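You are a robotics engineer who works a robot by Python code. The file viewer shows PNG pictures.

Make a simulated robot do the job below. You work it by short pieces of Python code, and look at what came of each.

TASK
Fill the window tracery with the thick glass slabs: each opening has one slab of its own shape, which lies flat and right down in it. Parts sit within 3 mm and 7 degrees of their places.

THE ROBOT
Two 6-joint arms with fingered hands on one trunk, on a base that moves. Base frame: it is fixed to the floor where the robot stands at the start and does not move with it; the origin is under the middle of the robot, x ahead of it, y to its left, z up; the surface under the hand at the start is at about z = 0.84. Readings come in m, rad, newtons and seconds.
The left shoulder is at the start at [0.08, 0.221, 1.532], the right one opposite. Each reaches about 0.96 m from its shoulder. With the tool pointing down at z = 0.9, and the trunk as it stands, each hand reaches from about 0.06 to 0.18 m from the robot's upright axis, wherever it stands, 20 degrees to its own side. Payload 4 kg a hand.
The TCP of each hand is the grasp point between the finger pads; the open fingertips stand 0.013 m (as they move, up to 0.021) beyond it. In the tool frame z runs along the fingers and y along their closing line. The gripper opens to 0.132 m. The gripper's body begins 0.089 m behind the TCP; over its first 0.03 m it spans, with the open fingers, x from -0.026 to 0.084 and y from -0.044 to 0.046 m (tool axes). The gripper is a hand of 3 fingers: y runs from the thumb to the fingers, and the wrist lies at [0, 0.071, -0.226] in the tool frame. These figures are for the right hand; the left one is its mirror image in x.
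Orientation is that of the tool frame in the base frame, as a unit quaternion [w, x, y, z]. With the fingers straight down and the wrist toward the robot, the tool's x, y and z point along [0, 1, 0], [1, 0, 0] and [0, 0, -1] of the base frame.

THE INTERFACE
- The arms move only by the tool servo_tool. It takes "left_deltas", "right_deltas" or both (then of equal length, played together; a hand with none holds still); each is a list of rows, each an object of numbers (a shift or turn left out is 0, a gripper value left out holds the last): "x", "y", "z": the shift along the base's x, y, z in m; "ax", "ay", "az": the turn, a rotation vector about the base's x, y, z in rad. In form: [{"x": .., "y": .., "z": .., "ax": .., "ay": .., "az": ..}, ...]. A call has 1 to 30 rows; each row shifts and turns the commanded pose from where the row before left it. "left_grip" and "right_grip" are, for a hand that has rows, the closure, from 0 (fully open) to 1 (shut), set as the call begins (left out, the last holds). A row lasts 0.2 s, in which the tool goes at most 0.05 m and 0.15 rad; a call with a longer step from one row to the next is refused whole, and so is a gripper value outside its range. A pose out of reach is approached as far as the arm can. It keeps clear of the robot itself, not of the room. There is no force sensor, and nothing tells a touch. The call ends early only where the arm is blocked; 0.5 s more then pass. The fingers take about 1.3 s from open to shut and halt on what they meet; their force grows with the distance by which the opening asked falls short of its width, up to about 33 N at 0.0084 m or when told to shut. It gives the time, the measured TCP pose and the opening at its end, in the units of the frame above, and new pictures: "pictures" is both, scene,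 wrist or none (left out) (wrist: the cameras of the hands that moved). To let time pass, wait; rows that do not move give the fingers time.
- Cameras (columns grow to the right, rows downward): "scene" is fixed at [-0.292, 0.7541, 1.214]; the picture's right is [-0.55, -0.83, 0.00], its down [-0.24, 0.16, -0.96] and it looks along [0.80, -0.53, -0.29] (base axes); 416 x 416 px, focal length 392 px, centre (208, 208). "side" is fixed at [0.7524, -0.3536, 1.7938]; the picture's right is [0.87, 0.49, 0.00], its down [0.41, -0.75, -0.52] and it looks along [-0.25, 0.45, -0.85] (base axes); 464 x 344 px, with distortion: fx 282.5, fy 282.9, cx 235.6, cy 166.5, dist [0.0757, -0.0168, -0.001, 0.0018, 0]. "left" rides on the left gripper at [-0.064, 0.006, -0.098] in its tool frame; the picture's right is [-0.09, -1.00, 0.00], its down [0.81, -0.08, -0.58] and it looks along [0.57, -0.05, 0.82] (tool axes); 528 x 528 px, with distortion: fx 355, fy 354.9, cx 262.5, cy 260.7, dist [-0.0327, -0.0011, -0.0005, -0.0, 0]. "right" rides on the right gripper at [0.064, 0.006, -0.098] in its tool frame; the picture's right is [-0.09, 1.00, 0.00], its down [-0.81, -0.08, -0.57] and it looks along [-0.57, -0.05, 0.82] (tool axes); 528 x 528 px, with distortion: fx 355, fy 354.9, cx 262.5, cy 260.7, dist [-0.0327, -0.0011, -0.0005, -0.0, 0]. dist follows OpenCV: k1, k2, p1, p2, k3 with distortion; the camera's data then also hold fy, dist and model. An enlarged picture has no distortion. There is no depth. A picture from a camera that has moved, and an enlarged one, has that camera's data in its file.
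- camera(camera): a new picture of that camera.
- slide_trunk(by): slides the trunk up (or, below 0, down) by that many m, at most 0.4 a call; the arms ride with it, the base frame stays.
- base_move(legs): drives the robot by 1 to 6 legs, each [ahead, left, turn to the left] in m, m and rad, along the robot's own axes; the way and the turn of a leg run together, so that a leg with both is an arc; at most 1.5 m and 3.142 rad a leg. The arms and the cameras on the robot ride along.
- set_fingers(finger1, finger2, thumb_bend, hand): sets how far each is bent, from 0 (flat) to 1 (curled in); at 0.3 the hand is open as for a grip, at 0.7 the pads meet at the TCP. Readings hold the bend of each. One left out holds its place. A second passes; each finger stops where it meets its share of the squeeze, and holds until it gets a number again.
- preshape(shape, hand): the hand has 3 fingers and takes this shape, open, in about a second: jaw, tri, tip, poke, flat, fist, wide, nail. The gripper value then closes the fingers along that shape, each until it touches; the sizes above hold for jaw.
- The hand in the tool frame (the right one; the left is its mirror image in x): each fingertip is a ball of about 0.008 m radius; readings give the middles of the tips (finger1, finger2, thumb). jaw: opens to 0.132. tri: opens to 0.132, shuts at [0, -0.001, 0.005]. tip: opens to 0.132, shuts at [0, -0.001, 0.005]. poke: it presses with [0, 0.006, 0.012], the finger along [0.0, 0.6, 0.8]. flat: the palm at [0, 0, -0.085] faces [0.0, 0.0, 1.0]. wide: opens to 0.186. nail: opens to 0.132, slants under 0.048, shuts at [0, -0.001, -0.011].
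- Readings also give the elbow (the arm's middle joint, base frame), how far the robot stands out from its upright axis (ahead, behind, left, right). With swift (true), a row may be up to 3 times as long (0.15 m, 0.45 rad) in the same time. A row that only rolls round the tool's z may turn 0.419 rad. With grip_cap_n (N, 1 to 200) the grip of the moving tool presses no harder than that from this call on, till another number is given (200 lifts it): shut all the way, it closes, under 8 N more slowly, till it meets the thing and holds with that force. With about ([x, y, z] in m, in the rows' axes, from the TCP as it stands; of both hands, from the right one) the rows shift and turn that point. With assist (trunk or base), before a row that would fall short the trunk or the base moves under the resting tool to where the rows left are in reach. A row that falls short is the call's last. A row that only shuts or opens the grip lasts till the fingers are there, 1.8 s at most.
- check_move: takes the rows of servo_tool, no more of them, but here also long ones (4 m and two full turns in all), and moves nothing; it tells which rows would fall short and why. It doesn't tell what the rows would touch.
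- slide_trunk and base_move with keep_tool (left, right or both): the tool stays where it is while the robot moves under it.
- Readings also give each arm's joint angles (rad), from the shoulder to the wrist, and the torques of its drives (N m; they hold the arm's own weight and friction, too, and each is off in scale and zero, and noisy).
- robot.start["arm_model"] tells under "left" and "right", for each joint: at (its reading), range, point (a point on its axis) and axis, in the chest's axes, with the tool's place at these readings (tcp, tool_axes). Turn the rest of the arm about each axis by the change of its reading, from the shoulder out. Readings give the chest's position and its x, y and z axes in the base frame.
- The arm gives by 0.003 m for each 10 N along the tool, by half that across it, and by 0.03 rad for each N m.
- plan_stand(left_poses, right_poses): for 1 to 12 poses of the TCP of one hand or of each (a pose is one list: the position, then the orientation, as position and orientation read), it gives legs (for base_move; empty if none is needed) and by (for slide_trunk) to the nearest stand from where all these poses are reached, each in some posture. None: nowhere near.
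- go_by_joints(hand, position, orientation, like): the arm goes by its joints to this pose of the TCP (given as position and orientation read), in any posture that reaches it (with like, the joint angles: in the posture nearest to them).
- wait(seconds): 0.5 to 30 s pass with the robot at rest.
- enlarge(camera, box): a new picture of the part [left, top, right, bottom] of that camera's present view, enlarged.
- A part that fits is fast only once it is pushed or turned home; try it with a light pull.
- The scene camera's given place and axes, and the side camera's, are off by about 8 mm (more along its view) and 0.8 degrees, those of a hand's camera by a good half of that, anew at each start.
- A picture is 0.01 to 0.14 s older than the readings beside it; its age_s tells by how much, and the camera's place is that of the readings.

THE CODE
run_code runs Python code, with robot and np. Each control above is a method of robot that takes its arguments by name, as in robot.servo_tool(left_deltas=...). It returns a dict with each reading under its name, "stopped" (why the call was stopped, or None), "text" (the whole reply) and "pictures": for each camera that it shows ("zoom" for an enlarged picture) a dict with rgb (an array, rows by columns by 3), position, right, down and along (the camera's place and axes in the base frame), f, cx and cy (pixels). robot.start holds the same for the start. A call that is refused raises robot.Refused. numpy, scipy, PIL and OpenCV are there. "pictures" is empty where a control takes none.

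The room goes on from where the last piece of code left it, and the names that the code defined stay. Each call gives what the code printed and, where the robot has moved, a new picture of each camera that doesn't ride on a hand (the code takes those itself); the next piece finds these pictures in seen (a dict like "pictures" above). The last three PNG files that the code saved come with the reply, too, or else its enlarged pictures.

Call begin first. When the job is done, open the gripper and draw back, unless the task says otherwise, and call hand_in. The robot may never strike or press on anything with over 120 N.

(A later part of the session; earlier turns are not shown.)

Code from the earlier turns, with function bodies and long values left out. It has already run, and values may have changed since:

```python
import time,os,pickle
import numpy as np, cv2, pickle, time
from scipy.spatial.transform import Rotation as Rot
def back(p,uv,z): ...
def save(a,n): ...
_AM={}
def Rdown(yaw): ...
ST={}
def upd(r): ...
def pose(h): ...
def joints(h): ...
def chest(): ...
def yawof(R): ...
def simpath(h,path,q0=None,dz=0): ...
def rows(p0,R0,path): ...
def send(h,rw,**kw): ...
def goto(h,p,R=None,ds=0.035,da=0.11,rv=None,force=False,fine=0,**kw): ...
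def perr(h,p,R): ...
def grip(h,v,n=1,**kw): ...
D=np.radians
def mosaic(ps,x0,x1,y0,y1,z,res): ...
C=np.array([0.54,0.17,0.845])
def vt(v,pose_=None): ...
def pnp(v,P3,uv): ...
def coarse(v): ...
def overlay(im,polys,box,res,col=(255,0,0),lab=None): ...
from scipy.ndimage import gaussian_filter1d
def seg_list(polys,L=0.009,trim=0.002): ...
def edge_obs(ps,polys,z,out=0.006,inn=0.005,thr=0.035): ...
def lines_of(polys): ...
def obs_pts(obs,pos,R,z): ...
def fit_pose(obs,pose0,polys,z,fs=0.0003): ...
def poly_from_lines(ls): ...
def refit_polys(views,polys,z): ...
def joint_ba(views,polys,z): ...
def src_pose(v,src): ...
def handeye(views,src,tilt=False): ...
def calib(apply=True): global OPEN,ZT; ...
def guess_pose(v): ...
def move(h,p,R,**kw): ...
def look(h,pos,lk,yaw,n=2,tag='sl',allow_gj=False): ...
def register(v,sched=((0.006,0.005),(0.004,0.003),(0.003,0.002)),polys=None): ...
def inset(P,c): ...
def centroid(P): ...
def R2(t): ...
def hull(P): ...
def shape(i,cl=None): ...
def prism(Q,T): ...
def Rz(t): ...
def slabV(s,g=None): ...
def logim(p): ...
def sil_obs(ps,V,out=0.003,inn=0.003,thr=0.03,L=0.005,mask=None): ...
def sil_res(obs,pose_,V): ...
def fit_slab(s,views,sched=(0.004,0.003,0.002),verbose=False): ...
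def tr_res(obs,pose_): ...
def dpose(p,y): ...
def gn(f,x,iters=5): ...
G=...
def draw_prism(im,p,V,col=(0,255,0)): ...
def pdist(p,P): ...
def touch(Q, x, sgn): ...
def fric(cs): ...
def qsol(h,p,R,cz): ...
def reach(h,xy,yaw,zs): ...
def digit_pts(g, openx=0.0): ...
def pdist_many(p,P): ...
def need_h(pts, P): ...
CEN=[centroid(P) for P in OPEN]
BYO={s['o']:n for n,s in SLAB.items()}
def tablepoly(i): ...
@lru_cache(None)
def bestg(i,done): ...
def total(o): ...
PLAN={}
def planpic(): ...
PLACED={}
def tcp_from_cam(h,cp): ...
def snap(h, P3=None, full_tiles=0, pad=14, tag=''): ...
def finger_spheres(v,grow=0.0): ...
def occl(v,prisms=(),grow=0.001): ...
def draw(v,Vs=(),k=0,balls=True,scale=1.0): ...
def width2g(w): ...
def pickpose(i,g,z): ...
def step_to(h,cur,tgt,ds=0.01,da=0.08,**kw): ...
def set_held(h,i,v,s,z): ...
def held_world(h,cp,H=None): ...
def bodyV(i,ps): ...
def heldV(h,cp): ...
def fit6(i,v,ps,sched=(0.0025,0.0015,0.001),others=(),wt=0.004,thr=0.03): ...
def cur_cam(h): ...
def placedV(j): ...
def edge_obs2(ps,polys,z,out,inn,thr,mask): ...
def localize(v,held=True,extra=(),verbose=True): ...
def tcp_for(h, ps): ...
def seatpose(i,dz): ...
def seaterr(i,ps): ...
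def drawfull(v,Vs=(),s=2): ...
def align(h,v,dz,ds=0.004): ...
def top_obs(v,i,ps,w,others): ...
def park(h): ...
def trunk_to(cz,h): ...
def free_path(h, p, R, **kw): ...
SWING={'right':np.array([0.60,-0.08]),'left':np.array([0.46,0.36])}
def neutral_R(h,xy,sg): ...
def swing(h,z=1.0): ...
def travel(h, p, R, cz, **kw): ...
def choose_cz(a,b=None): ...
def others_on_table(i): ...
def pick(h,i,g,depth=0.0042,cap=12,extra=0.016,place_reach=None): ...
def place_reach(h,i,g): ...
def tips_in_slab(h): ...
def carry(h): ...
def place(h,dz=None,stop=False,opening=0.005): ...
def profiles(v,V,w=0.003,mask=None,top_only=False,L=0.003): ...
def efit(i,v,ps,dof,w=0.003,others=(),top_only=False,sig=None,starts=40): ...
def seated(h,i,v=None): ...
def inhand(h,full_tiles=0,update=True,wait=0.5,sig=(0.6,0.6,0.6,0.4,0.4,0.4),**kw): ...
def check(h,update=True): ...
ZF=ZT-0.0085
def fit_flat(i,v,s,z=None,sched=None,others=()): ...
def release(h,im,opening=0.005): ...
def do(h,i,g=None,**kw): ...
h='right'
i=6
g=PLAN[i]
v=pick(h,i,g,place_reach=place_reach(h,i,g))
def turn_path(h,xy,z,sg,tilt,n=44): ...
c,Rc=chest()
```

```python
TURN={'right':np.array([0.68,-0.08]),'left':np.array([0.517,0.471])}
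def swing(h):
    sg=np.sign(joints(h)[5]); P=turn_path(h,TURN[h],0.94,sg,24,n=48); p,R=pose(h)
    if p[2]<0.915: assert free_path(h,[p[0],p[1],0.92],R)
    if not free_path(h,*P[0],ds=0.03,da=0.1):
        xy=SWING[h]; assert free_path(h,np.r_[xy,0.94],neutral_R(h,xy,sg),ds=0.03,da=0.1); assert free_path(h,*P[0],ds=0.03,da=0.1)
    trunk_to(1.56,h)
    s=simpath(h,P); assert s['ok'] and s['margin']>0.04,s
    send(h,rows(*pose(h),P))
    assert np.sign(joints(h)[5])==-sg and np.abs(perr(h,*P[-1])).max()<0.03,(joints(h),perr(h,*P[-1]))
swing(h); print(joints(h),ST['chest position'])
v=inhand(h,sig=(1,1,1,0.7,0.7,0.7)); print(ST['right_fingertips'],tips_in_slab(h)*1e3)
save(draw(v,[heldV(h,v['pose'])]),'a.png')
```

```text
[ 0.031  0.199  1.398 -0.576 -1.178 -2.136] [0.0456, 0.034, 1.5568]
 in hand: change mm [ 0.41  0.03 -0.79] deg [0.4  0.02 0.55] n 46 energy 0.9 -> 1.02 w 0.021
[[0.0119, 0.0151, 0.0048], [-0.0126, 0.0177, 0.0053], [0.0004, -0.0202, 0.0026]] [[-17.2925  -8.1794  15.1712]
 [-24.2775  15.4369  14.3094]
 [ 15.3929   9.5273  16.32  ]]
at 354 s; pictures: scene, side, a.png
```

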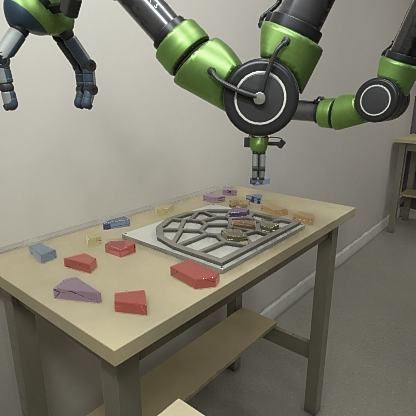

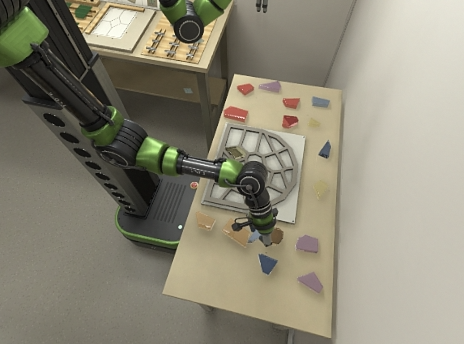

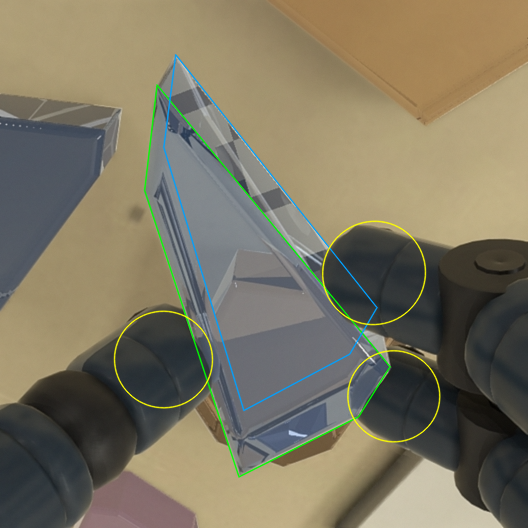

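```python
v=place(h); os.remove('b.png')
```

```text
tips over slab bottom 14.3 need -1000.0 release height 4.0
 in hand: change mm [ 0.08 -0.13  0.12] deg [-0.14 -0.25  0.19] n 47 energy 0.93 -> 0.98 w 0.0211
 localize n 56 0 res 0.014 shift [-0.6269  0.0862 -0.1588] sd [0.1124 0.0651 0.1021]
 slab vs seat: xy [-0.3704  0.3037] height 24.0 rot deg [ 0.2083  0.1641 -0.115 ] worst corner 0.74
 in hand: change mm [ 0.21 -0.16  0.02] deg [-0.07  0.03  0.27] n 47 energy 1.06 -> 1.14 w 0.0211
 localize n 52 0 res 0.016 shift [0.4088 0.4869 0.1686] sd [0.1104 0.0669 0.0956]
 slab vs seat: xy [ 0.3954 -0.8289] height 9.67 rot deg [-0.2011 -0.2199 -0.4083] worst corner 1.17
 in hand: change mm [0. 0. 0.] deg [0. 0. 0.] n 47 energy 1.15 -> 1.15 w 0.0211
 localize n 52 0 res 0.01 shift [ 0.172  -0.4199  0.4448] sd [0.1095 0.0654 0.0991]
 slab vs seat: xy [-0.308   0.3167] height 10.61 rot deg [0.0218 0.2176 0.0967] worst corner 0.68
 in hand: change mm [0.06 0.05 0.05] deg [ 0.11  0.26 -0.15] n 47 energy 1.14 -> 1.16 w 0.0211
 localize n 52 0 res 0.019 shift [-0.463  -0.4408 -0.5223] sd [0.097  0.0676 0.096 ]
 slab vs seat: xy [ 0.1756 -0.3219] height 4.03 rot deg [0.0199 0.2168 0.1223] worst corner 0.51
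 localize n 122 0 res 0.005 shift [-0.2762 -0.5562 -0.2156] sd [0.0965 0.0558 0.0711]
 seated: energy flat 0.972 free 0.985 n 47
 slab vs seat: xy [ 0.1141 -0.1713] height 0.0 rot deg [0.     0.     0.9038] worst corner 0.67
 slab vs seat: xy [ 0.1141 -0.1713] height 0.0 rot deg [0.     0.     0.9038] worst corner 0.67
at 369 s; pictures: scene, side, a.png
```

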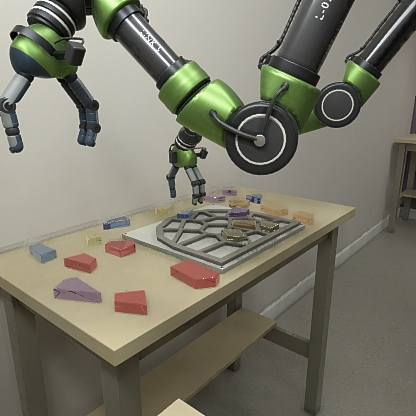

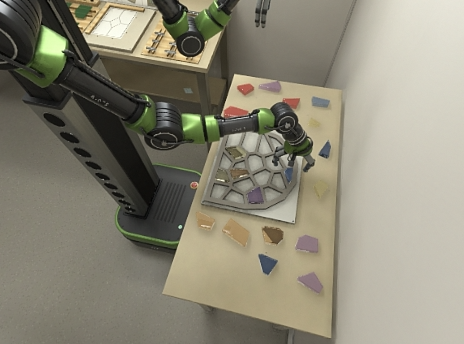

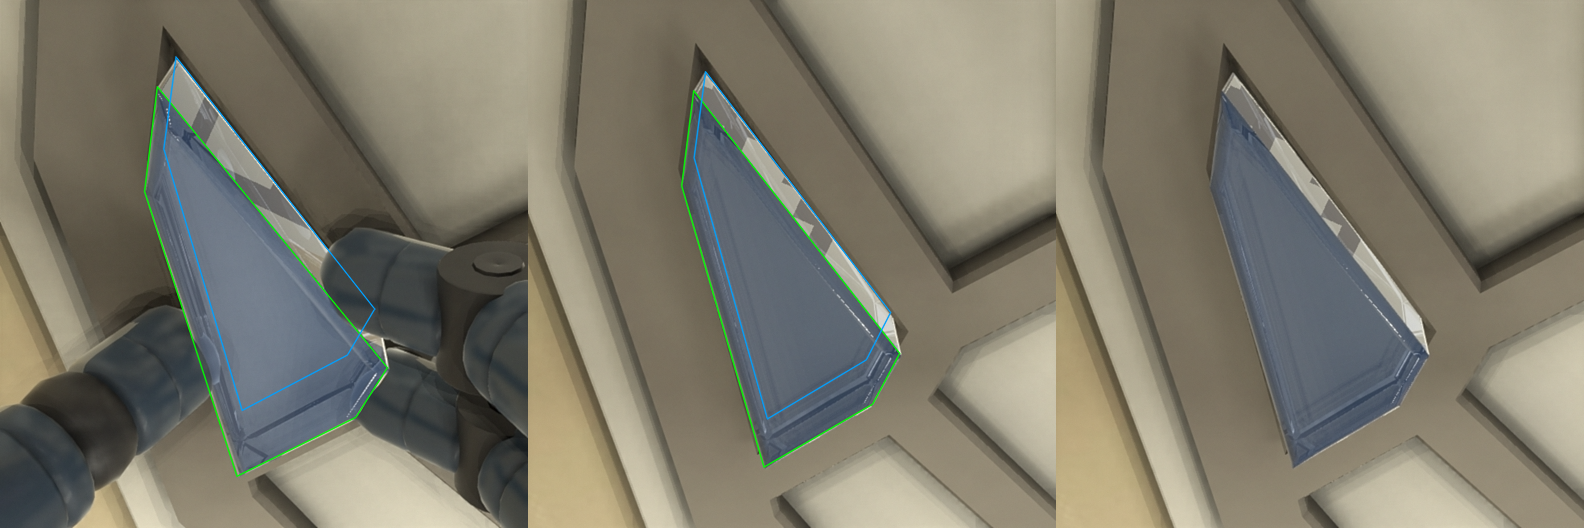

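```python
NV=np.array([np.cos(0.289),np.sin(0.289)]); TV=np.array([-NV[1],NV[0]])
p=robot.start['pictures']['left']; Q=back(p,[(132,52),(196,236),(400,204)],0.0); print(Q[:,:2]@NV,Q[:,:2]@TV)
p=robot.start['pictures']['side']; Q=back(p,[(342,90),(332,337),(234,75),(163,293)],0.841); print(Q[:,:2]@NV,Q[:,:2]@TV)
for i in (7,11,3,4,5):
    g=PLAN[i]; p,R=pickpose(i,g,0.86); ex=[(p+R@np.array([x,y,0]))[:2]@NV for x in(-.028,.028) for y in(-.07,.07)]
    print(i,round(max(ex),3),round(np.degrees(yawof(R))),{h:({k:(a[0],round(float(a[1]),2)) for k,a in r[0].items()},{k:(a[0],round(float(a[1]),2)) for k,a in r[1].items()}) for h,r in g['rr'].items()})
```

```text
[0.8863 0.8889 0.168 ] [0.5159 1.1077 1.1214]
[0.8868 0.8821 0.3751 0.3756] [ 0.5235 -0.4785  0.5194 -0.4777]
7 0.892 153 {'left': ({}, {}), 'right': ({1.32: (-1, 0.47)}, {1.32: (1, 0.16), 1.38: (1, 0.27), 1.44: (1, 0.4), 1.5: (1, 0.53)})}
11 0.894 -16 {'left': ({}, {1.32: (-1, 0.3), 1.38: (-1, 0.37), 1.44: (-1, 0.43), 1.5: (-1, 0.5), 1.56: (-1, 0.58)}), 'right': ({}, {1.32: (-1, 0.25), 1.38: (-1, 0.41), 1.44: (-1, 0.54), 1.5: (-1, 0.69), 1.56: (-1, 0.82)})}
3 0.906 179 {'left': ({1.38: (1, 0.1)}, {1.32: (-1, 0.3), 1.38: (-1, 0.43), 1.44: (-1, 0.57), 1.5: (-1, 0.72), 1.56: (-1, 0.86)}), 'right': ({}, {})}
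4 0.82 -76 {'left': ({1.32: (-1, 0.41)}, {1.32: (-1, 0.41), 1.38: (-1, 0.54), 1.44: (-1, 0.68), 1.5: (-1, 0.83), 1.56: (-1, 0.68)}), 'right': ({}, {})}
5 0.866 -156 {'left': ({}, {}), 'right': ({1.32: (1, 0.08), 1.38: (1, 0.11), 1.44: (1, 0.14)}, {1.44: (1, 0.16)})}
at 369 s; pictures: none, as the robot has not moved
```

```python
def wall_n(h,p,R,w):
    sx=1 if h=='right' else -1; k=w/2+0.037
    pts=[(x,k,-0.045) for x in(-.024,.024)]+[(x,-k,-0.045) for x in(-.012,.012)]+[(x*sx,y,-0.11) for x in(-0.03,0.095) for y in(-0.03,0.035)]+[(0,-0.05,-0.11)]
    return max((p+R@np.array(a))[:2]@NV for a in pts)
_pick=pick
def pick(h,i,g,extra=0.016,**kw):
    p,R=pickpose(i,g,0.86); w=g['w']+abs(g['dy'])+extra; n=wall_n(h,p,R,w); print(' wall extent',round(n,3)); assert n<0.889
    if ST[h+'_shape']!='jaw': upd(robot.preshape(shape='jaw',hand=h))
    grip(h,width2g(w))
    return _pick(h,i,g,extra=extra,**kw)
h='right'; i=7; g=PLAN[i]
goto(h,[0.68,0.0,0.94],Rdown(D(175)))
v=pick(h,i,g,place_reach=place_reach(h,i,g))
```

```text
wall extent 0.887
 hover: slab off [ 1.9883 -0.5792] 0.18 z 0.8415 n 89 res 0.856 open 0.0807
 at grasp: err [-1.1144 -0.3558 -0.7846] z 0.8413 n 89
 at grasp: err [-0.0124  0.4058  0.9542] z 0.8411 n 89
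 at grasp: err [-0.1336 -0.1657  0.2609] z 0.842 n 89
 closed: w 0.0526 exp 0.0579 shift [0.0555 0.4115] turn -0.36 tips below top [4.4788 5.0788 4.1788]
 in hand: change mm [-0.14  0.    0.12] deg [ 0.14 -1.37  0.03] n 74 energy 0.78 -> 0.83 w 0.0525
at 388 s; pictures: scene, side, a.png
```

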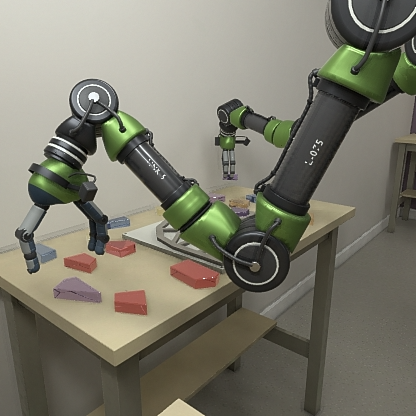

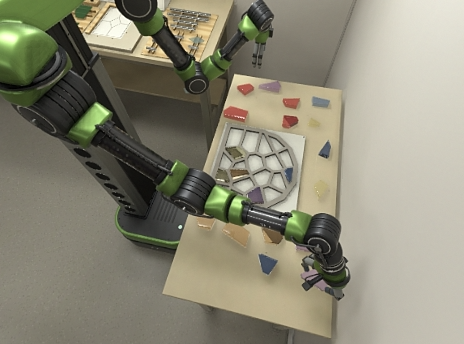

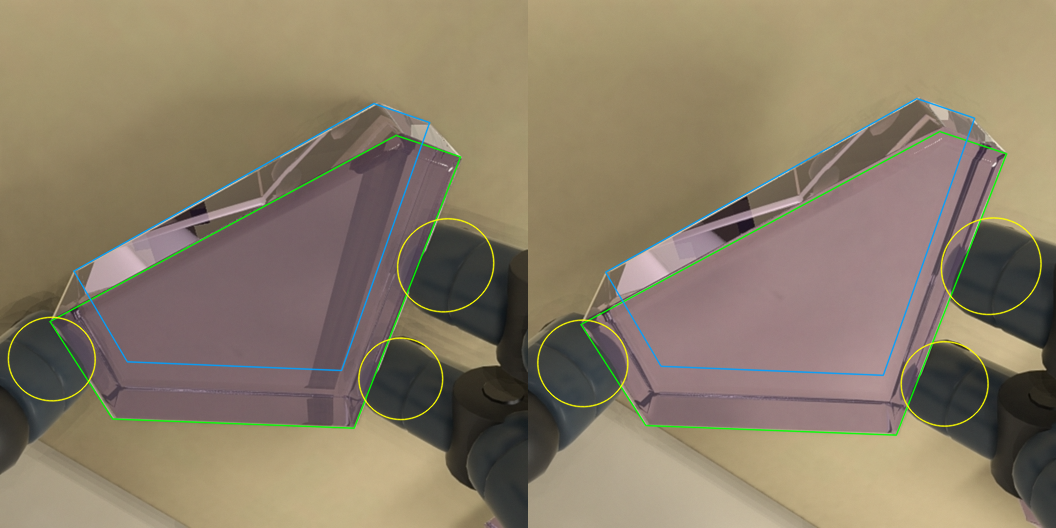

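```python
v=place(h); os.remove('b.png')
```

```text
tips over slab bottom 14.8 need -1000.0 release height 3.5
 in hand: change mm [1.32 0.08 0.6 ] deg [ 0.14 -0.24  0.05] n 74 energy 0.27 -> 0.77 w 0.052
 localize n 191 0 res 0.009 shift [-0.1721 -0.3955  0.186 ] sd [0.028  0.0532 0.049 ]
 slab vs seat: xy [1.5906 1.1413] height 22.44 rot deg [ 0.31    0.3095 -0.199 ] worst corner 2.15
 in hand: change mm [-0.09 -0.07 -0.03] deg [-0.08 -0.83  0.07] n 76 energy 0.84 -> 0.86 w 0.052
 localize n 174 0 res 0.013 shift [-0.3062 -0.9096  0.0688] sd [0.0261 0.0482 0.0451]
 slab vs seat: xy [-0.0499 -0.5869] height 10.51 rot deg [-0.046   0.0127  0.3157] worst corner 0.82
 in hand: change mm [-0.09 -0.04 -0.02] deg [-0.09 -0.89  0.08] n 76 energy 0.84 -> 0.86 w 0.052
 localize n 170 0 res 0.012 shift [-0.1227 -0.1227 -0.1928] sd [0.0262 0.0503 0.0468]
 slab vs seat: xy [ 0.0792 -0.5029] height 10.3 rot deg [-0.1106  0.0871 -0.1952] worst corner 0.67
 in hand: change mm [-0.06  0.14  0.03] deg [-0.36 -0.46 -0.33] n 76 energy 0.87 -> 0.9 w 0.052
 localize n 162 0 res 0.016 shift [ 0.7657 -0.5921  0.4894] sd [0.026  0.0536 0.0465]
 slab vs seat: xy [0.0357 0.6702] height 3.69 rot deg [-0.1097  0.0684 -0.1692] worst corner 0.84
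 localize n 252 0 res 0.007 shift [-0.1932 -0.3371  0.1682] sd [0.0312 0.0469 0.0438]
 seated: energy flat 0.777 free 0.792 n 63
 slab vs seat: xy [0.8426 0.8702] height 0.0 rot deg [0.     0.     0.1451] worst corner 1.37
 slab vs seat: xy [0.8426 0.8702] height 0.0 rot deg [0.     0.     0.1451] worst corner 1.37
at 421 s; pictures: scene, side, a.png
```

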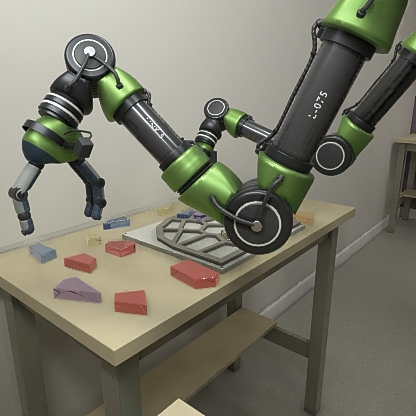

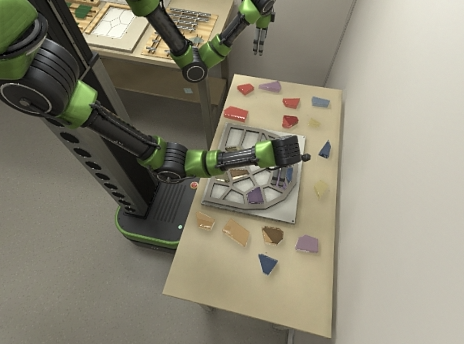

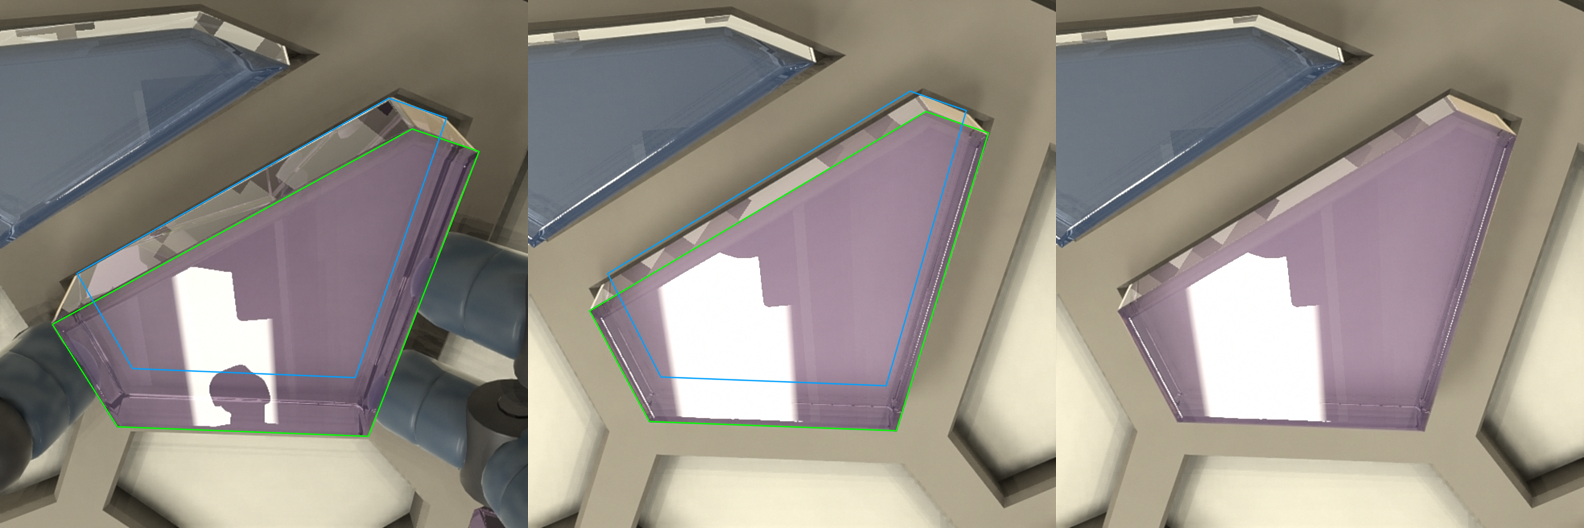

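```python
v=do('right',16)
```

```text
slab 16 blM neighbours in the way []
 wall extent 0.713
 hover: slab off [0.2598 0.2825] -0.27 z 0.8402 n 81 res 1.131 open 0.0676
 at grasp: err [-0.0579  0.1914  1.0085] z 0.8397 n 81
 at grasp: err [-0.7311 -0.4196  0.3675] z 0.8415 n 81
 closed: w 0.0467 exp 0.0509 shift [-0.0509 -0.5146] turn 0.12 tips below top [5.4302 5.7302 4.8302]
 in hand: change mm [-0.33 -0.01  0.51] deg [ 0.35 -0.89  0.17] n 67 energy 0.93 -> 0.96 w 0.0464
 tips over slab bottom 14.3 need -1000.0 release height 4.0
 in hand: change mm [-0.67 -0.23  1.21] deg [-0.2  -0.56  0.45] n 67 energy 0.7 -> 0.87 w 0.0462
 localize n 114 21 res 0.017 shift [ 0.0354 -0.0515  0.2464] sd [0.0574 0.06   0.0582]
 slab vs seat: xy [-1.2296 -1.379 ] height 23.17 rot deg [-0.3995 -0.0784 -0.3212] worst corner 2.08
 in hand: change mm [ 0.25 -0.29 -0.08] deg [0.66 0.31 0.07] n 68 energy 0.89 -> 1.04 w 0.0462
 localize n 108 21 res 0.02 shift [-0.243   0.1836  0.582 ] sd [0.0508 0.0546 0.0564]
 slab vs seat: xy [0.0116 0.2816] height 10.62 rot deg [ 0.601   0.0452 -0.3704] worst corner 0.54
 in hand: change mm [ 0.06  0.01 -0.22] deg [-0.11  0.03 -0.04] n 68 energy 1.05 -> 1.06 w 0.0462
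 localize n 101 26 res 0.026 shift [-0.358   0.6356  0.7817] sd [0.0474 0.0538 0.0561]
 slab vs seat: xy [-0.2745  0.5053] height 4.51 rot deg [0.1434 0.4146 0.1283] worst corner 0.74
 localize n 156 0 res 0.011 shift [ 0.3117  0.3188 -0.2112] sd [0.058  0.0596 0.0548]
 seated: energy flat 1.009 free 1.022 n 59
 slab vs seat: xy [-0.4789 -0.193 ] height 0.0 rot deg [ 0.      0.     -0.0717] worst corner 0.67
 slab vs seat: xy [-1.0458 -0.4107] height -0.83 rot deg [-0.1631  0.842  -0.2868] worst corner 1.27
at 482 s; pictures: scene, side, a.png
```

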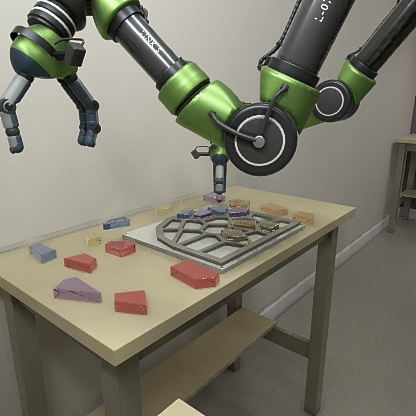

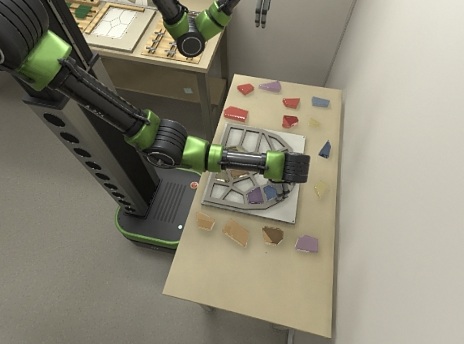

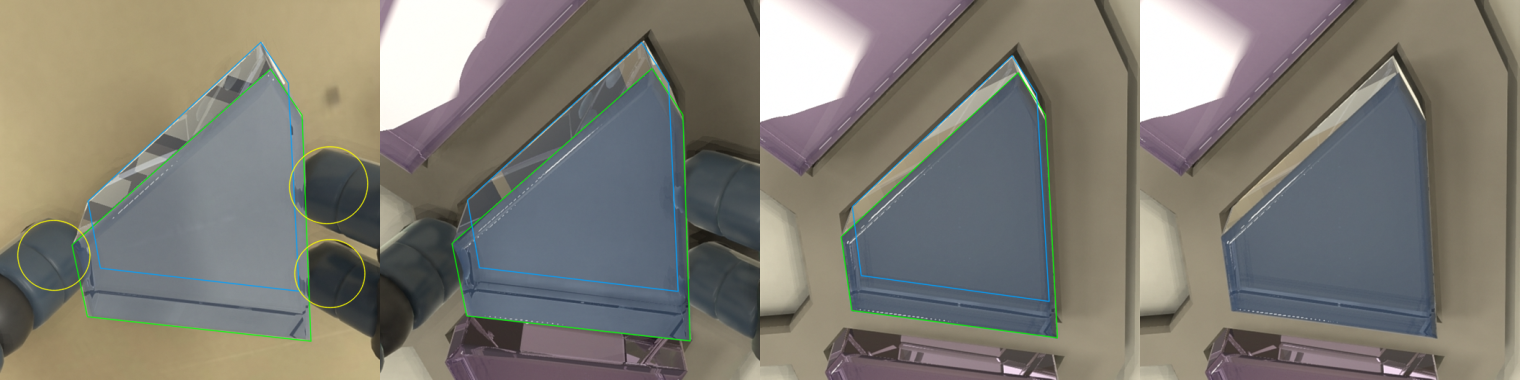

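```python
h='right'; i=0; g=PLAN[i]; print(g['rr'][h])
v=pick(h,i,g,place_reach=place_reach(h,i,g),cap=20,depth=0.0055)
upd(robot.wait(seconds=3)); v=inhand(h)
```

```text
({1.38: (1, np.float64(0.1322222934196171)), 1.44: (1, np.float64(0.26037485479711053)), 1.5: (1, np.float64(0.3917645459576764)), 1.56: (1, np.float64(0.5273839216838978))}, {1.32: (-1, np.float64(0.2676746917908561)), 1.38: (-1, np.float64(0.41110984426352504)), 1.44: (-1, np.float64(0.5557420628160727)), 1.5: (-1, np.float64(0.701133620054698)), 1.56: (-1, np.float64(0.8487707747411488))})
 wall extent 0.656
 hover: slab off [ 0.5388 -0.3685] -0.08 z 0.8404 n 102 res 0.971 open 0.0665
 at grasp: err [-0.3647  0.2854  0.9134] z 0.841 n 100
 at grasp: err [-0.1235  0.1054 -0.737 ] z 0.8407 n 100
 closed: w 0.0462 exp 0.0503 shift [-0.0837  0.4184] turn 0.16 tips below top [7.4706 6.9706 5.5706]
 in hand: change mm [-0.06 -0.06  0.34] deg [ 0.47 -0.17  0.11] n 84 energy 0.81 -> 0.83 w 0.0462
 in hand: change mm [-0.08 -0.17  0.47] deg [ 0.64 -0.24  0.25] n 84 energy 0.75 -> 0.8 w 0.0462
at 499 s; pictures: scene, side, a.png
```

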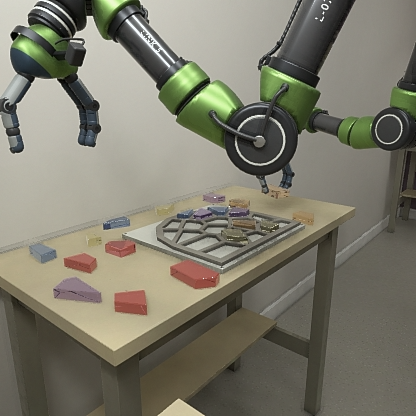

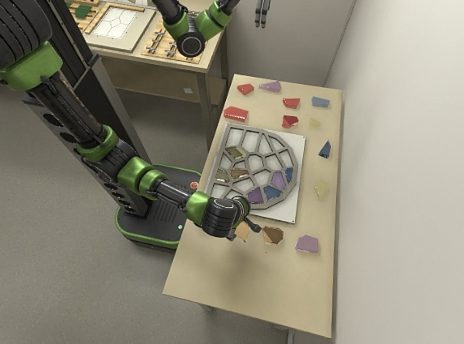

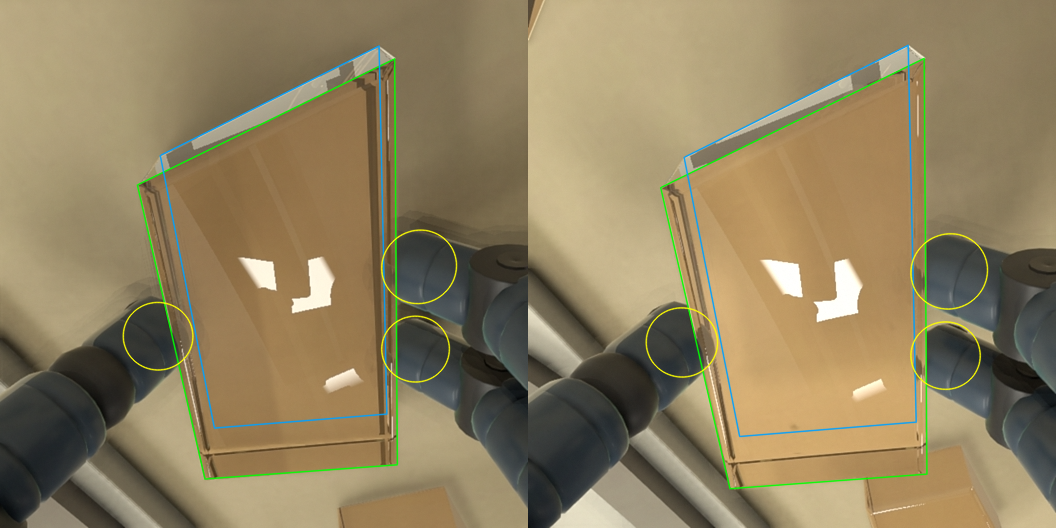

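```python
print(pose('left')[0],ST['left_elbow'])
v=place(h); os.remove('b.png')
```

```text
[0.3278 0.6216 1.1442] [0.1559, 0.3638, 1.1515]
 tips over slab bottom 12.3 need -1000.0 release height 6.0
 in hand: change mm [-0.1  -0.39  0.6 ] deg [-0.11  0.43  0.14] n 85 energy 0.67 -> 0.9 w 0.046
 localize n 34 5 res 0.014 shift [-0.1315 -0.0488 -0.2437] sd [0.1228 0.0973 0.1834]
 slab vs seat: xy [-0.3228  0.7582] height 23.98 rot deg [-0.469   0.1408 -0.3613] worst corner 1.17
 in hand: change mm [-0.01 -0.06 -0.04] deg [-0.09  0.05 -0.02] n 85 energy 0.87 -> 0.87 w 0.046
 localize n 34 4 res 0.008 shift [0.0226 0.5031 0.1246] sd [0.1019 0.0834 0.1423]
 slab vs seat: xy [-0.1496  0.0117] height 10.11 rot deg [ 0.1201 -0.3005  0.5948] worst corner 0.75
 in hand: change mm [-0.04 -0.09  0.06] deg [-0.03  0.03 -0.02] n 85 energy 0.87 -> 0.87 w 0.046
 localize n 33 4 res 0.007 shift [ 0.0815 -0.1631  0.6357] sd [0.0987 0.0851 0.1382]
 slab vs seat: xy [0.7266 0.0404] height 11.18 rot deg [-0.06   -0.2171 -0.3505] worst corner 1.1
 in hand: change mm [-0.   -0.06 -0.03] deg [-0.13  0.05 -0.01] n 85 energy 0.86 -> 0.87 w 0.046
 localize n 33 4 res 0.016 shift [-0.5671 -0.2519 -0.0853] sd [0.0999 0.083  0.1412]
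 slab vs seat: xy [-0.021   0.1327] height 10.34 rot deg [0.1812 0.2359 0.1464] worst corner 0.35
 in hand: change mm [ 0.05 -0.1   0.07] deg [ 0.04  0.22 -0.03] n 85 energy 0.9 -> 0.91 w 0.046
 localize n 30 4 res 0.032 shift [1.3224 0.8298 0.7945] sd [0.1008 0.0833 0.1408]
 slab vs seat: xy [-0.0173 -0.1066] height 5.39 rot deg [-0.0983 -0.1676  0.1434] worst corner 0.31
 localize n 85 6 res 0.006 shift [ 0.0209  0.6354 -0.4949] sd [0.0979 0.0901 0.0762]
 seated: energy flat 0.904 free 0.913 n 86
 slab vs seat: xy [0.0636 0.1545] height 0.0 rot deg [ 0.      0.     -0.0072] worst corner 0.35
 slab vs seat: xy [0.1091 0.0414] height 0.24 rot deg [-0.2148 -0.0305  0.0102] worst corner 0.28
at 530 s; pictures: scene, side, a.png
```

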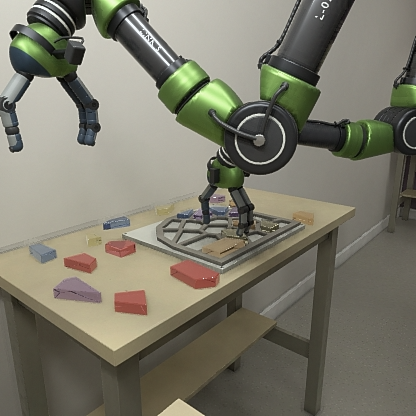

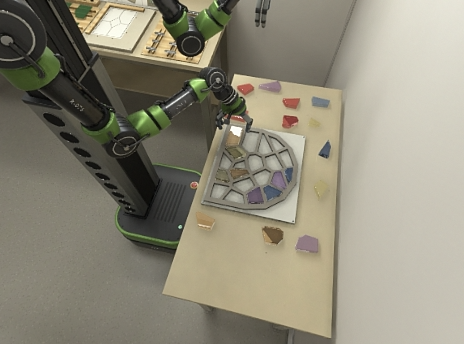

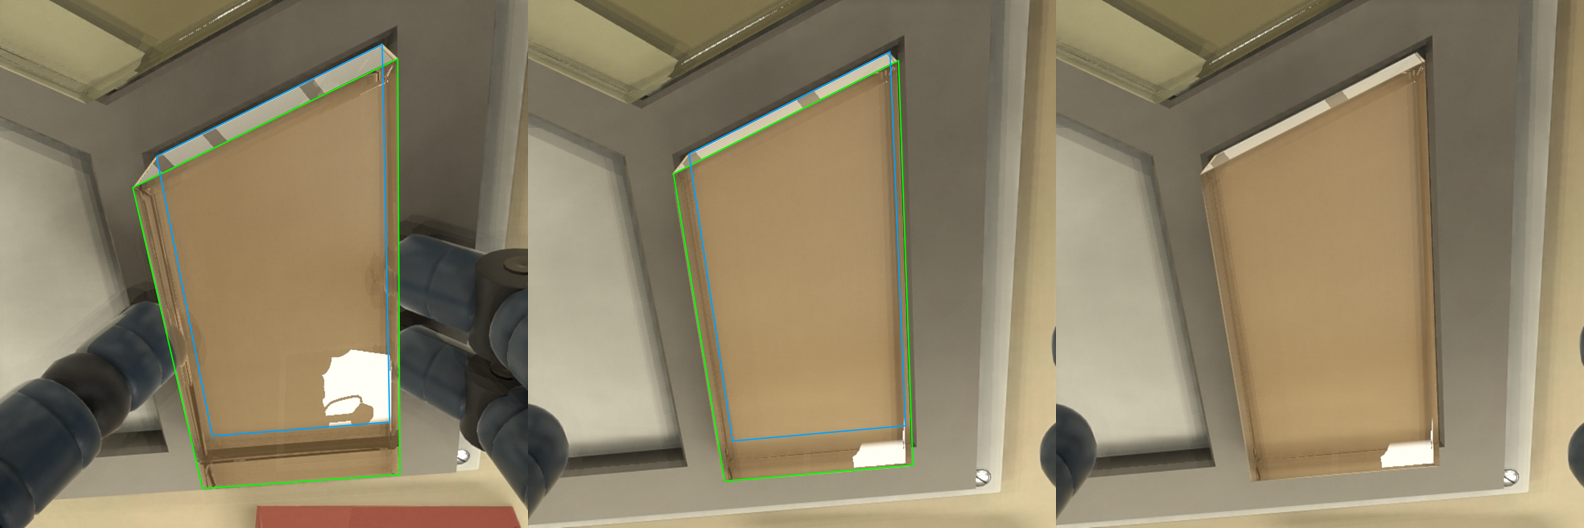

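```python
park('right'); print(pose('right')[0],ST['chest position'])
v=do('left',19,cap=15,depth=0.0048)
```

```text
[ 0.5814 -0.3292  1.1433] [0.0457, 0.0338, 1.504]
slab 19 reS neighbours in the way []
 wall extent 0.515
 hover: slab off [-0.2515  0.0505] 0.17 z 0.8411 n 82 res 1.11 open 0.0639
 at grasp: err [-0.5004 -0.4623  0.1189] z 0.8408 n 82
 closed: w 0.0406 exp 0.0444 shift [-0.3115  0.1308] turn -0.02 tips below top [6.3642 6.1642 3.9642]
 in hand: change mm [ 0.05 -0.32  0.09] deg [ 0.91  0.45 -0.07] n 67 energy 1.08 -> 1.12 w 0.0406
 tips over slab bottom 14.3 need -1000.0 release height 4.0
 in hand: change mm [-0.52 -0.68  0.29] deg [-0.62 -0.28 -0.24] n 66 energy 0.51 -> 1.15 w 0.0398
 localize n 36 13 res 0.012 shift [-0.4321  0.0945 -0.3058] sd [0.1008 0.1036 0.1471]
 slab vs seat: xy [1.4819 0.7994] height 24.07 rot deg [0.3763 0.8108 0.0313] worst corner 1.83
 in hand: change mm [ 0.38 -0.21  0.67] deg [ 0.29  1.54 -0.02] n 67 energy 1.13 -> 1.14 w 0.0398
 localize n 37 12 res 0.022 shift [-0.336  -0.4055 -0.0337] sd [0.0911 0.0937 0.1478]
 slab vs seat: xy [-0.2506  0.2827] height 10.76 rot deg [-0.0909  0.2075  0.0511] worst corner 0.5
 in hand: change mm [ 0.36 -0.16  0.59] deg [ 0.23  1.52 -0.01] n 67 energy 1.14 -> 1.16 w 0.0398
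 localize n 27 11 res 0.009 shift [-1.2077 -0.2157  0.7189] sd [0.1212 0.0997 0.2041]
 slab vs seat: xy [ 0.1472 -0.2678] height 4.3 rot deg [-0.2907 -0.1352  0.0671] worst corner 0.46
 localize n 37 10 res 0.014 shift [-1.4021 -0.4986 -0.1304] sd [0.1127 0.1256 0.1656]
 seated: energy flat 1.225 free 1.257 n 62
 slab vs seat: xy [0.0889 1.3866] height 0.0 rot deg [0.     0.     0.0016] worst corner 1.53
 slab vs seat: xy [0.1235 1.2481] height -0.23 rot deg [ 0.0407 -0.0386 -0.026 ] worst corner 1.4
at 566 s; pictures: scene, side, a.png
```

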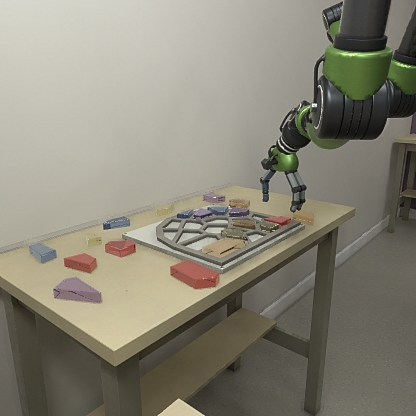

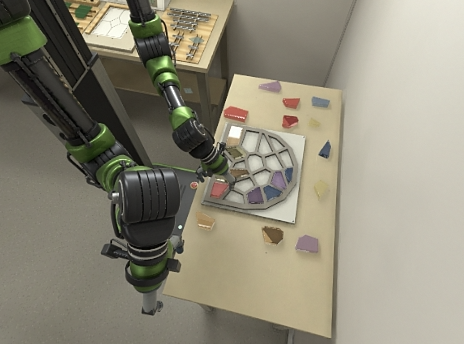

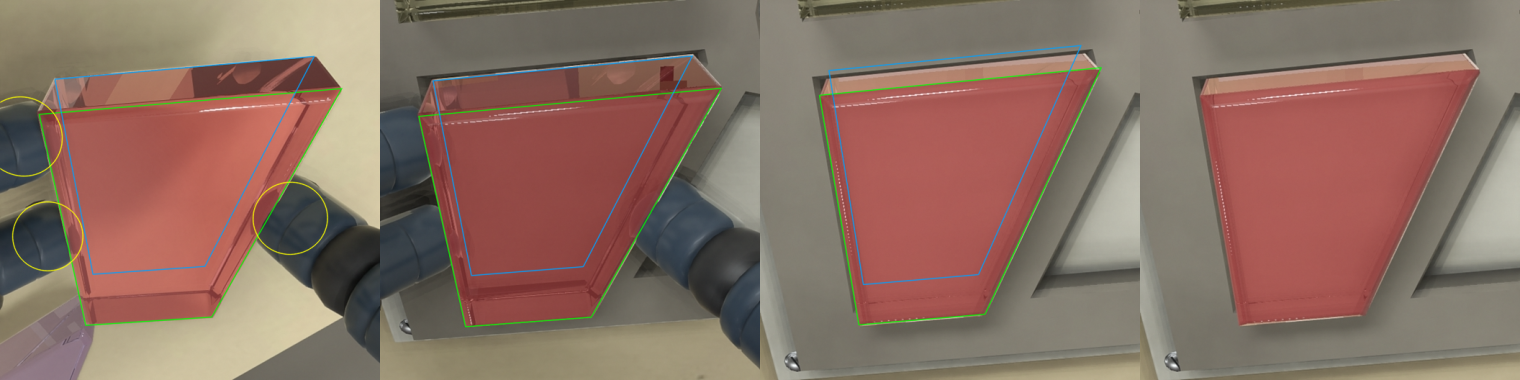

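```python
print(PLAN[18]['rr']['left'])
v=do('left',18,cap=14,depth=0.0048)
```

```text
({1.32: (-1, np.float64(0.07830628822030739)), 1.38: (-1, np.float64(0.18891951783156347)), 1.44: (-1, np.float64(0.31068731527959637)), 1.5: (-1, np.float64(0.4465761767438272))}, {1.32: (1, np.float64(0.29868764366444633)), 1.38: (1, np.float64(0.4260150479597167)), 1.44: (1, np.float64(0.5594605836987399)), 1.5: (1, np.float64(0.6997782234672236)), 1.56: (1, np.float64(0.8510886433702094))})
slab 18 reM neighbours in the way []
 wall extent 0.7
 hover: slab off [-0.7486  0.4141] 0.12 z 0.8403 n 74 res 1.234 open 0.0588
 at grasp: err [ 0.1806 -0.5049  0.5025] z 0.8413 n 73
 closed: w 0.0355 exp 0.0396 shift [-0.4494 -0.0873] turn -0.49 tips below top [5.7356 5.1356 3.6356]
 in hand: change mm [ 0.1  -0.25  0.22] deg [ 0.55  0.5  -0.01] n 59 energy 1.07 -> 1.12 w 0.0355
 tips over slab bottom 14.5 need -1000.0 release height 3.8
 in hand: change mm [ 0.22 -0.63  0.35] deg [ 0.49  0.03 -0.25] n 58 energy 0.66 -> 1.01 w 0.0352
 localize n 27 14 res 0.018 shift [-0.8756 -0.5354  0.1591] sd [0.0979 0.1106 0.0944]
 slab vs seat: xy [-0.6815  0.2024] height 24.76 rot deg [-0.372   0.1004  0.0485] worst corner 0.91
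 in hand: change mm [ 0.06 -0.    0.06] deg [ 0.13  0.01 -0.08] n 60 energy 1.14 -> 1.14 w 0.0352
 localize n 20 22 res 0.249 shift [-0.3274 -1.3132 -0.9044] sd [0.0968 0.1174 0.1165]
 slab vs seat: xy [ 0.9659 -0.7378] height 8.65 rot deg [-0.357   0.0042  0.0796] worst corner 1.36
 in hand: change mm [0. 0. 0.] deg [0. 0. 0.] n 60 energy 1.11 -> 1.11 w 0.0352
 localize n 21 19 res 0.106 shift [-0.8497 -0.1746 -0.2427] sd [0.0925 0.1114 0.1043]
 slab vs seat: xy [-0.4608  0.4743] height 11.37 rot deg [ 0.0307 -0.0924 -0.0234] worst corner 0.83
 in hand: change mm [ 0.03 -0.12 -0.01] deg [ 0.05 -0.07 -0.02] n 60 energy 1.11 -> 1.13 w 0.035
 localize n 22 16 res 0.045 shift [-0.7506  0.2585  0.1887] sd [0.0905 0.1053 0.1028]
 slab vs seat: xy [ 0.6962 -0.0777] height 11.23 rot deg [ 0.045  -0.1445  0.0171] worst corner 0.84
 in hand: change mm [ 0.07 -0.1   0.04] deg [-0.   -0.02 -0.01] n 60 energy 1.1 -> 1.12 w 0.035
 localize n 23 19 res 0.047 shift [-0.8662  0.3994 -0.3623] sd [0.0892 0.104  0.0966]
 slab vs seat: xy [-0.5601  0.1926] height 10.47 rot deg [ 0.0673 -0.145   0.0308] worst corner 0.79
 in hand: change mm [ 0.07 -0.12  0.03] deg [ 0.05 -0.03 -0.04] n 60 energy 1.15 -> 1.17 w 0.035
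 localize n 15 20 res 0.087 shift [-0.0231 -0.2068 -0.6183] sd [0.0914 0.1184 0.1109]
 slab vs seat: xy [ 0.5266 -0.394 ] height 2.5 rot deg [-0.2804  0.2279  0.0749] worst corner 0.8
 localize n 46 27 res 0.038 shift [-1.0858 -0.2506 -0.1339] sd [0.1065 0.1173 0.0832]
 seated: energy flat 1.317 free 1.328 n 63
 slab vs seat: xy [-0.4552 -0.5561] height 0.0 rot deg [0.     0.     0.3225] worst corner 0.94
 slab vs seat: xy [-0.4552 -0.5561] height 0.0 rot deg [0.     0.     0.3225] worst corner 0.94
at 615 s; pictures: scene, side, a.png
```

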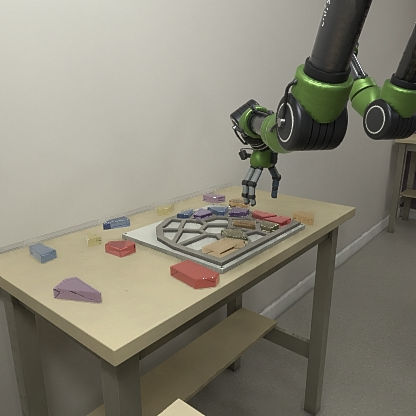

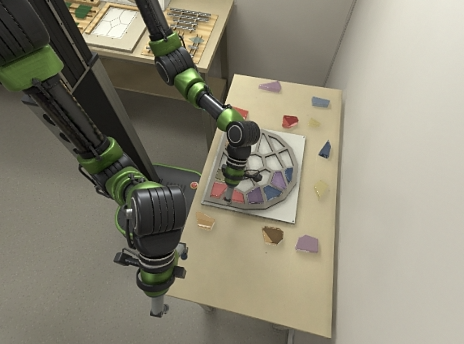

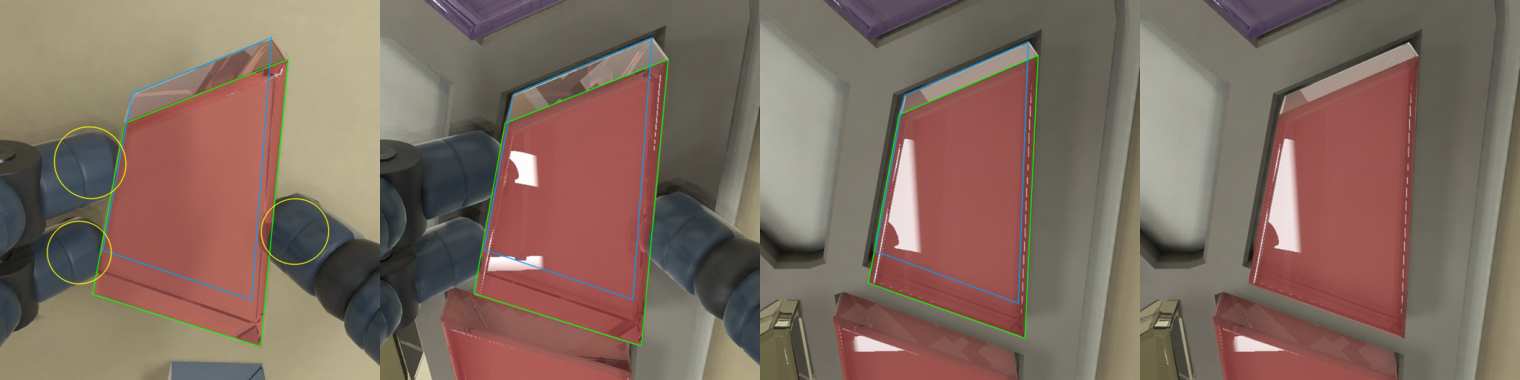

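```python
def survey_view(h,pos,lk,yaw,n=3):
    v=look(h,pos,lk,yaw,n,'sv')
    if v is None: return None
    v['prior']=v['pose']; localize(v,held=False); return v
def multi_fit(i,views,ps,dof,sig,w=0.0025,others=True):
    V0=prism(shape(i),G['T']); C=[];N=[];E=[]
    for v in views:
        S,pr=profiles(v,V0@ps[1].T+ps[0],w,occl(v,(),grow=0.003),True)
        C+=[p[3] for p in pr]; N+=[p[4] for p in pr]; E+=[p[5] for p in pr]
    C,N,E=map(np.array,(C,N,E)); sc=np.r_[1,1,1,[1/0.03]*3]*1e-3
    J=(np.c_[N,np.cross(C-ps[0],N)]*sc)[:,dof]; sig=np.array(sig); ar=np.arange(len(E))
    def en(X,Es):
        s=np.clip((X@J.T-S[0])/0.0001,0,len(S)-1.001); k=s.astype(int); f=s-k
        return (Es[ar,k]*(1-f)+Es[ar,k+1]*f).sum(-1)-0.25*((X/sig)**2).sum(-1)
    rg=np.random.default_rng(0); X=rg.normal(size=(3000,len(dof)))*sig*0.7; X[0]=0; E2=gaussian_filter1d(E,2.0,axis=1)
    for stp,Es in((0.4,E2),(0.25,E2),(0.15,E),(0.1,E),(0.06,E),(0.04,E),(0.02,E)):
        X=X[np.argsort(-en(X,Es))[:30]]; X=np.vstack([X,(X[:,None]+rg.normal(size=(30,40,len(dof)))*stp).reshape(-1,len(dof))])
    e=en(X,E); x=np.zeros(6); x[dof]=X[e.argmax()]
    return dpose(ps,x*sc),e.max()/len(E),len(E)
def audit(views,update=True):
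    for i in sorted(PLACED):
        p3,e3,n=multi_fit(i,views,seatpose(i,0),[0,1,5],[0.9,0.9,0.8])
        p6,e6,n=multi_fit(i,views,p3,[0,1,2,3,4,5],[0.8,0.8,1.2,0.8,0.8,0.5])
        V=bodyV(i,p6); k=len(V)//2; rv=np.degrees(Rot.from_matrix(p6[1]).as_rotvec())
        print('%2d %s n %3d e %.2f/%.2f  xy %5.2f %5.2f  yaw %5.2f  tilt %.2f  corner heights %5.2f..%5.2f'%(i,BYO[i],n,e3,e6,*((p6[0][:2]-CEN[i])*1e3),rv[2],np.hypot(*rv[:2]),(V[:k,2].min()-ZF)*1e3,(V[:k,2].max()-ZF)*1e3))
        if update: PLACED[i]=p3
h='left'; goto(h,[0.55,0.10,0.97]); upd(robot.preshape(shape='wide',hand=h))
SV=[survey_view(h,*a) for a in [([0.64,0.08,1.10],C,120),([0.56,0.18,1.11],C,120),([0.62,0.28,1.10],C,130),([0.50,0.10,1.09],[0.5,0.14,0.86],130)]]
SV=[v for v in SV if v]
t0=time.time(); audit(SV); print(time.time()-t0)
b=(0.34,0.73,-0.06,0.36); im=mosaic(vt(SV[1]),*b,ZF+G['T'],0.0004)
save(overlay(im,[placedV(j)[len(shape(j)):,:2] for j in PLACED],b,0.0004,(0,255,0)),'a.png')
```

```text
localize n 314 0 res 0.007 shift [-0.0793  0.52    0.2134] sd [0.0694 0.0655 0.0517]
 localize n 352 0 res 0.002 shift [-0.3377 -0.9161  0.6498] sd [0.069  0.0644 0.0222]
 localize n 300 0 res 0.005 shift [-0.9709 -0.1513  0.0452] sd [0.0748 0.0681 0.0491]
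 localize n 369 0 res 0.003 shift [0.5391 0.1798 0.0691] sd [0.0566 0.0481 0.041 ]
 0 orB n 270 e 0.49/0.50  xy  0.49  0.32  yaw -0.21  tilt 0.27  corner heights -0.06.. 0.39
 6 blS n 165 e 0.81/0.87  xy  0.08  0.01  yaw  1.08  tilt 0.46  corner heights -0.89..-0.52
 7 puF n 240 e 0.67/0.70  xy  0.72  0.80  yaw  0.10  tilt 0.33  corner heights -0.71..-0.40
10 olR n 241 e 0.73/0.75  xy -0.11 -0.05  yaw  0.62  tilt 0.40  corner heights -0.50.. 0.03
13 brT n 207 e 0.84/0.88  xy -1.39 -0.12  yaw -0.28  tilt 1.09  corner heights -1.02..-0.06
14 olL n 205 e 0.78/0.80  xy -0.34  0.02  yaw -0.93  tilt 0.47  corner heights -0.53.. 0.04
16 blM n 218 e 0.96/1.04  xy -0.59 -0.17  yaw -0.08  tilt 0.38  corner heights -0.73..-0.27
17 puD n 216 e 0.75/0.79  xy  0.56  0.76  yaw  0.01  tilt 0.30  corner heights -0.64..-0.26
18 reM n 238 e 0.98/1.00  xy -0.58 -0.77  yaw  0.32  tilt 0.76  corner heights -0.84..-0.19
19 reS n 224 e 0.98/0.98  xy  0.23  1.22  yaw  0.02  tilt 0.45  corner heights -0.45.. 0.00
10.509708404541016
at 626 s; pictures: scene, side, a.png
```

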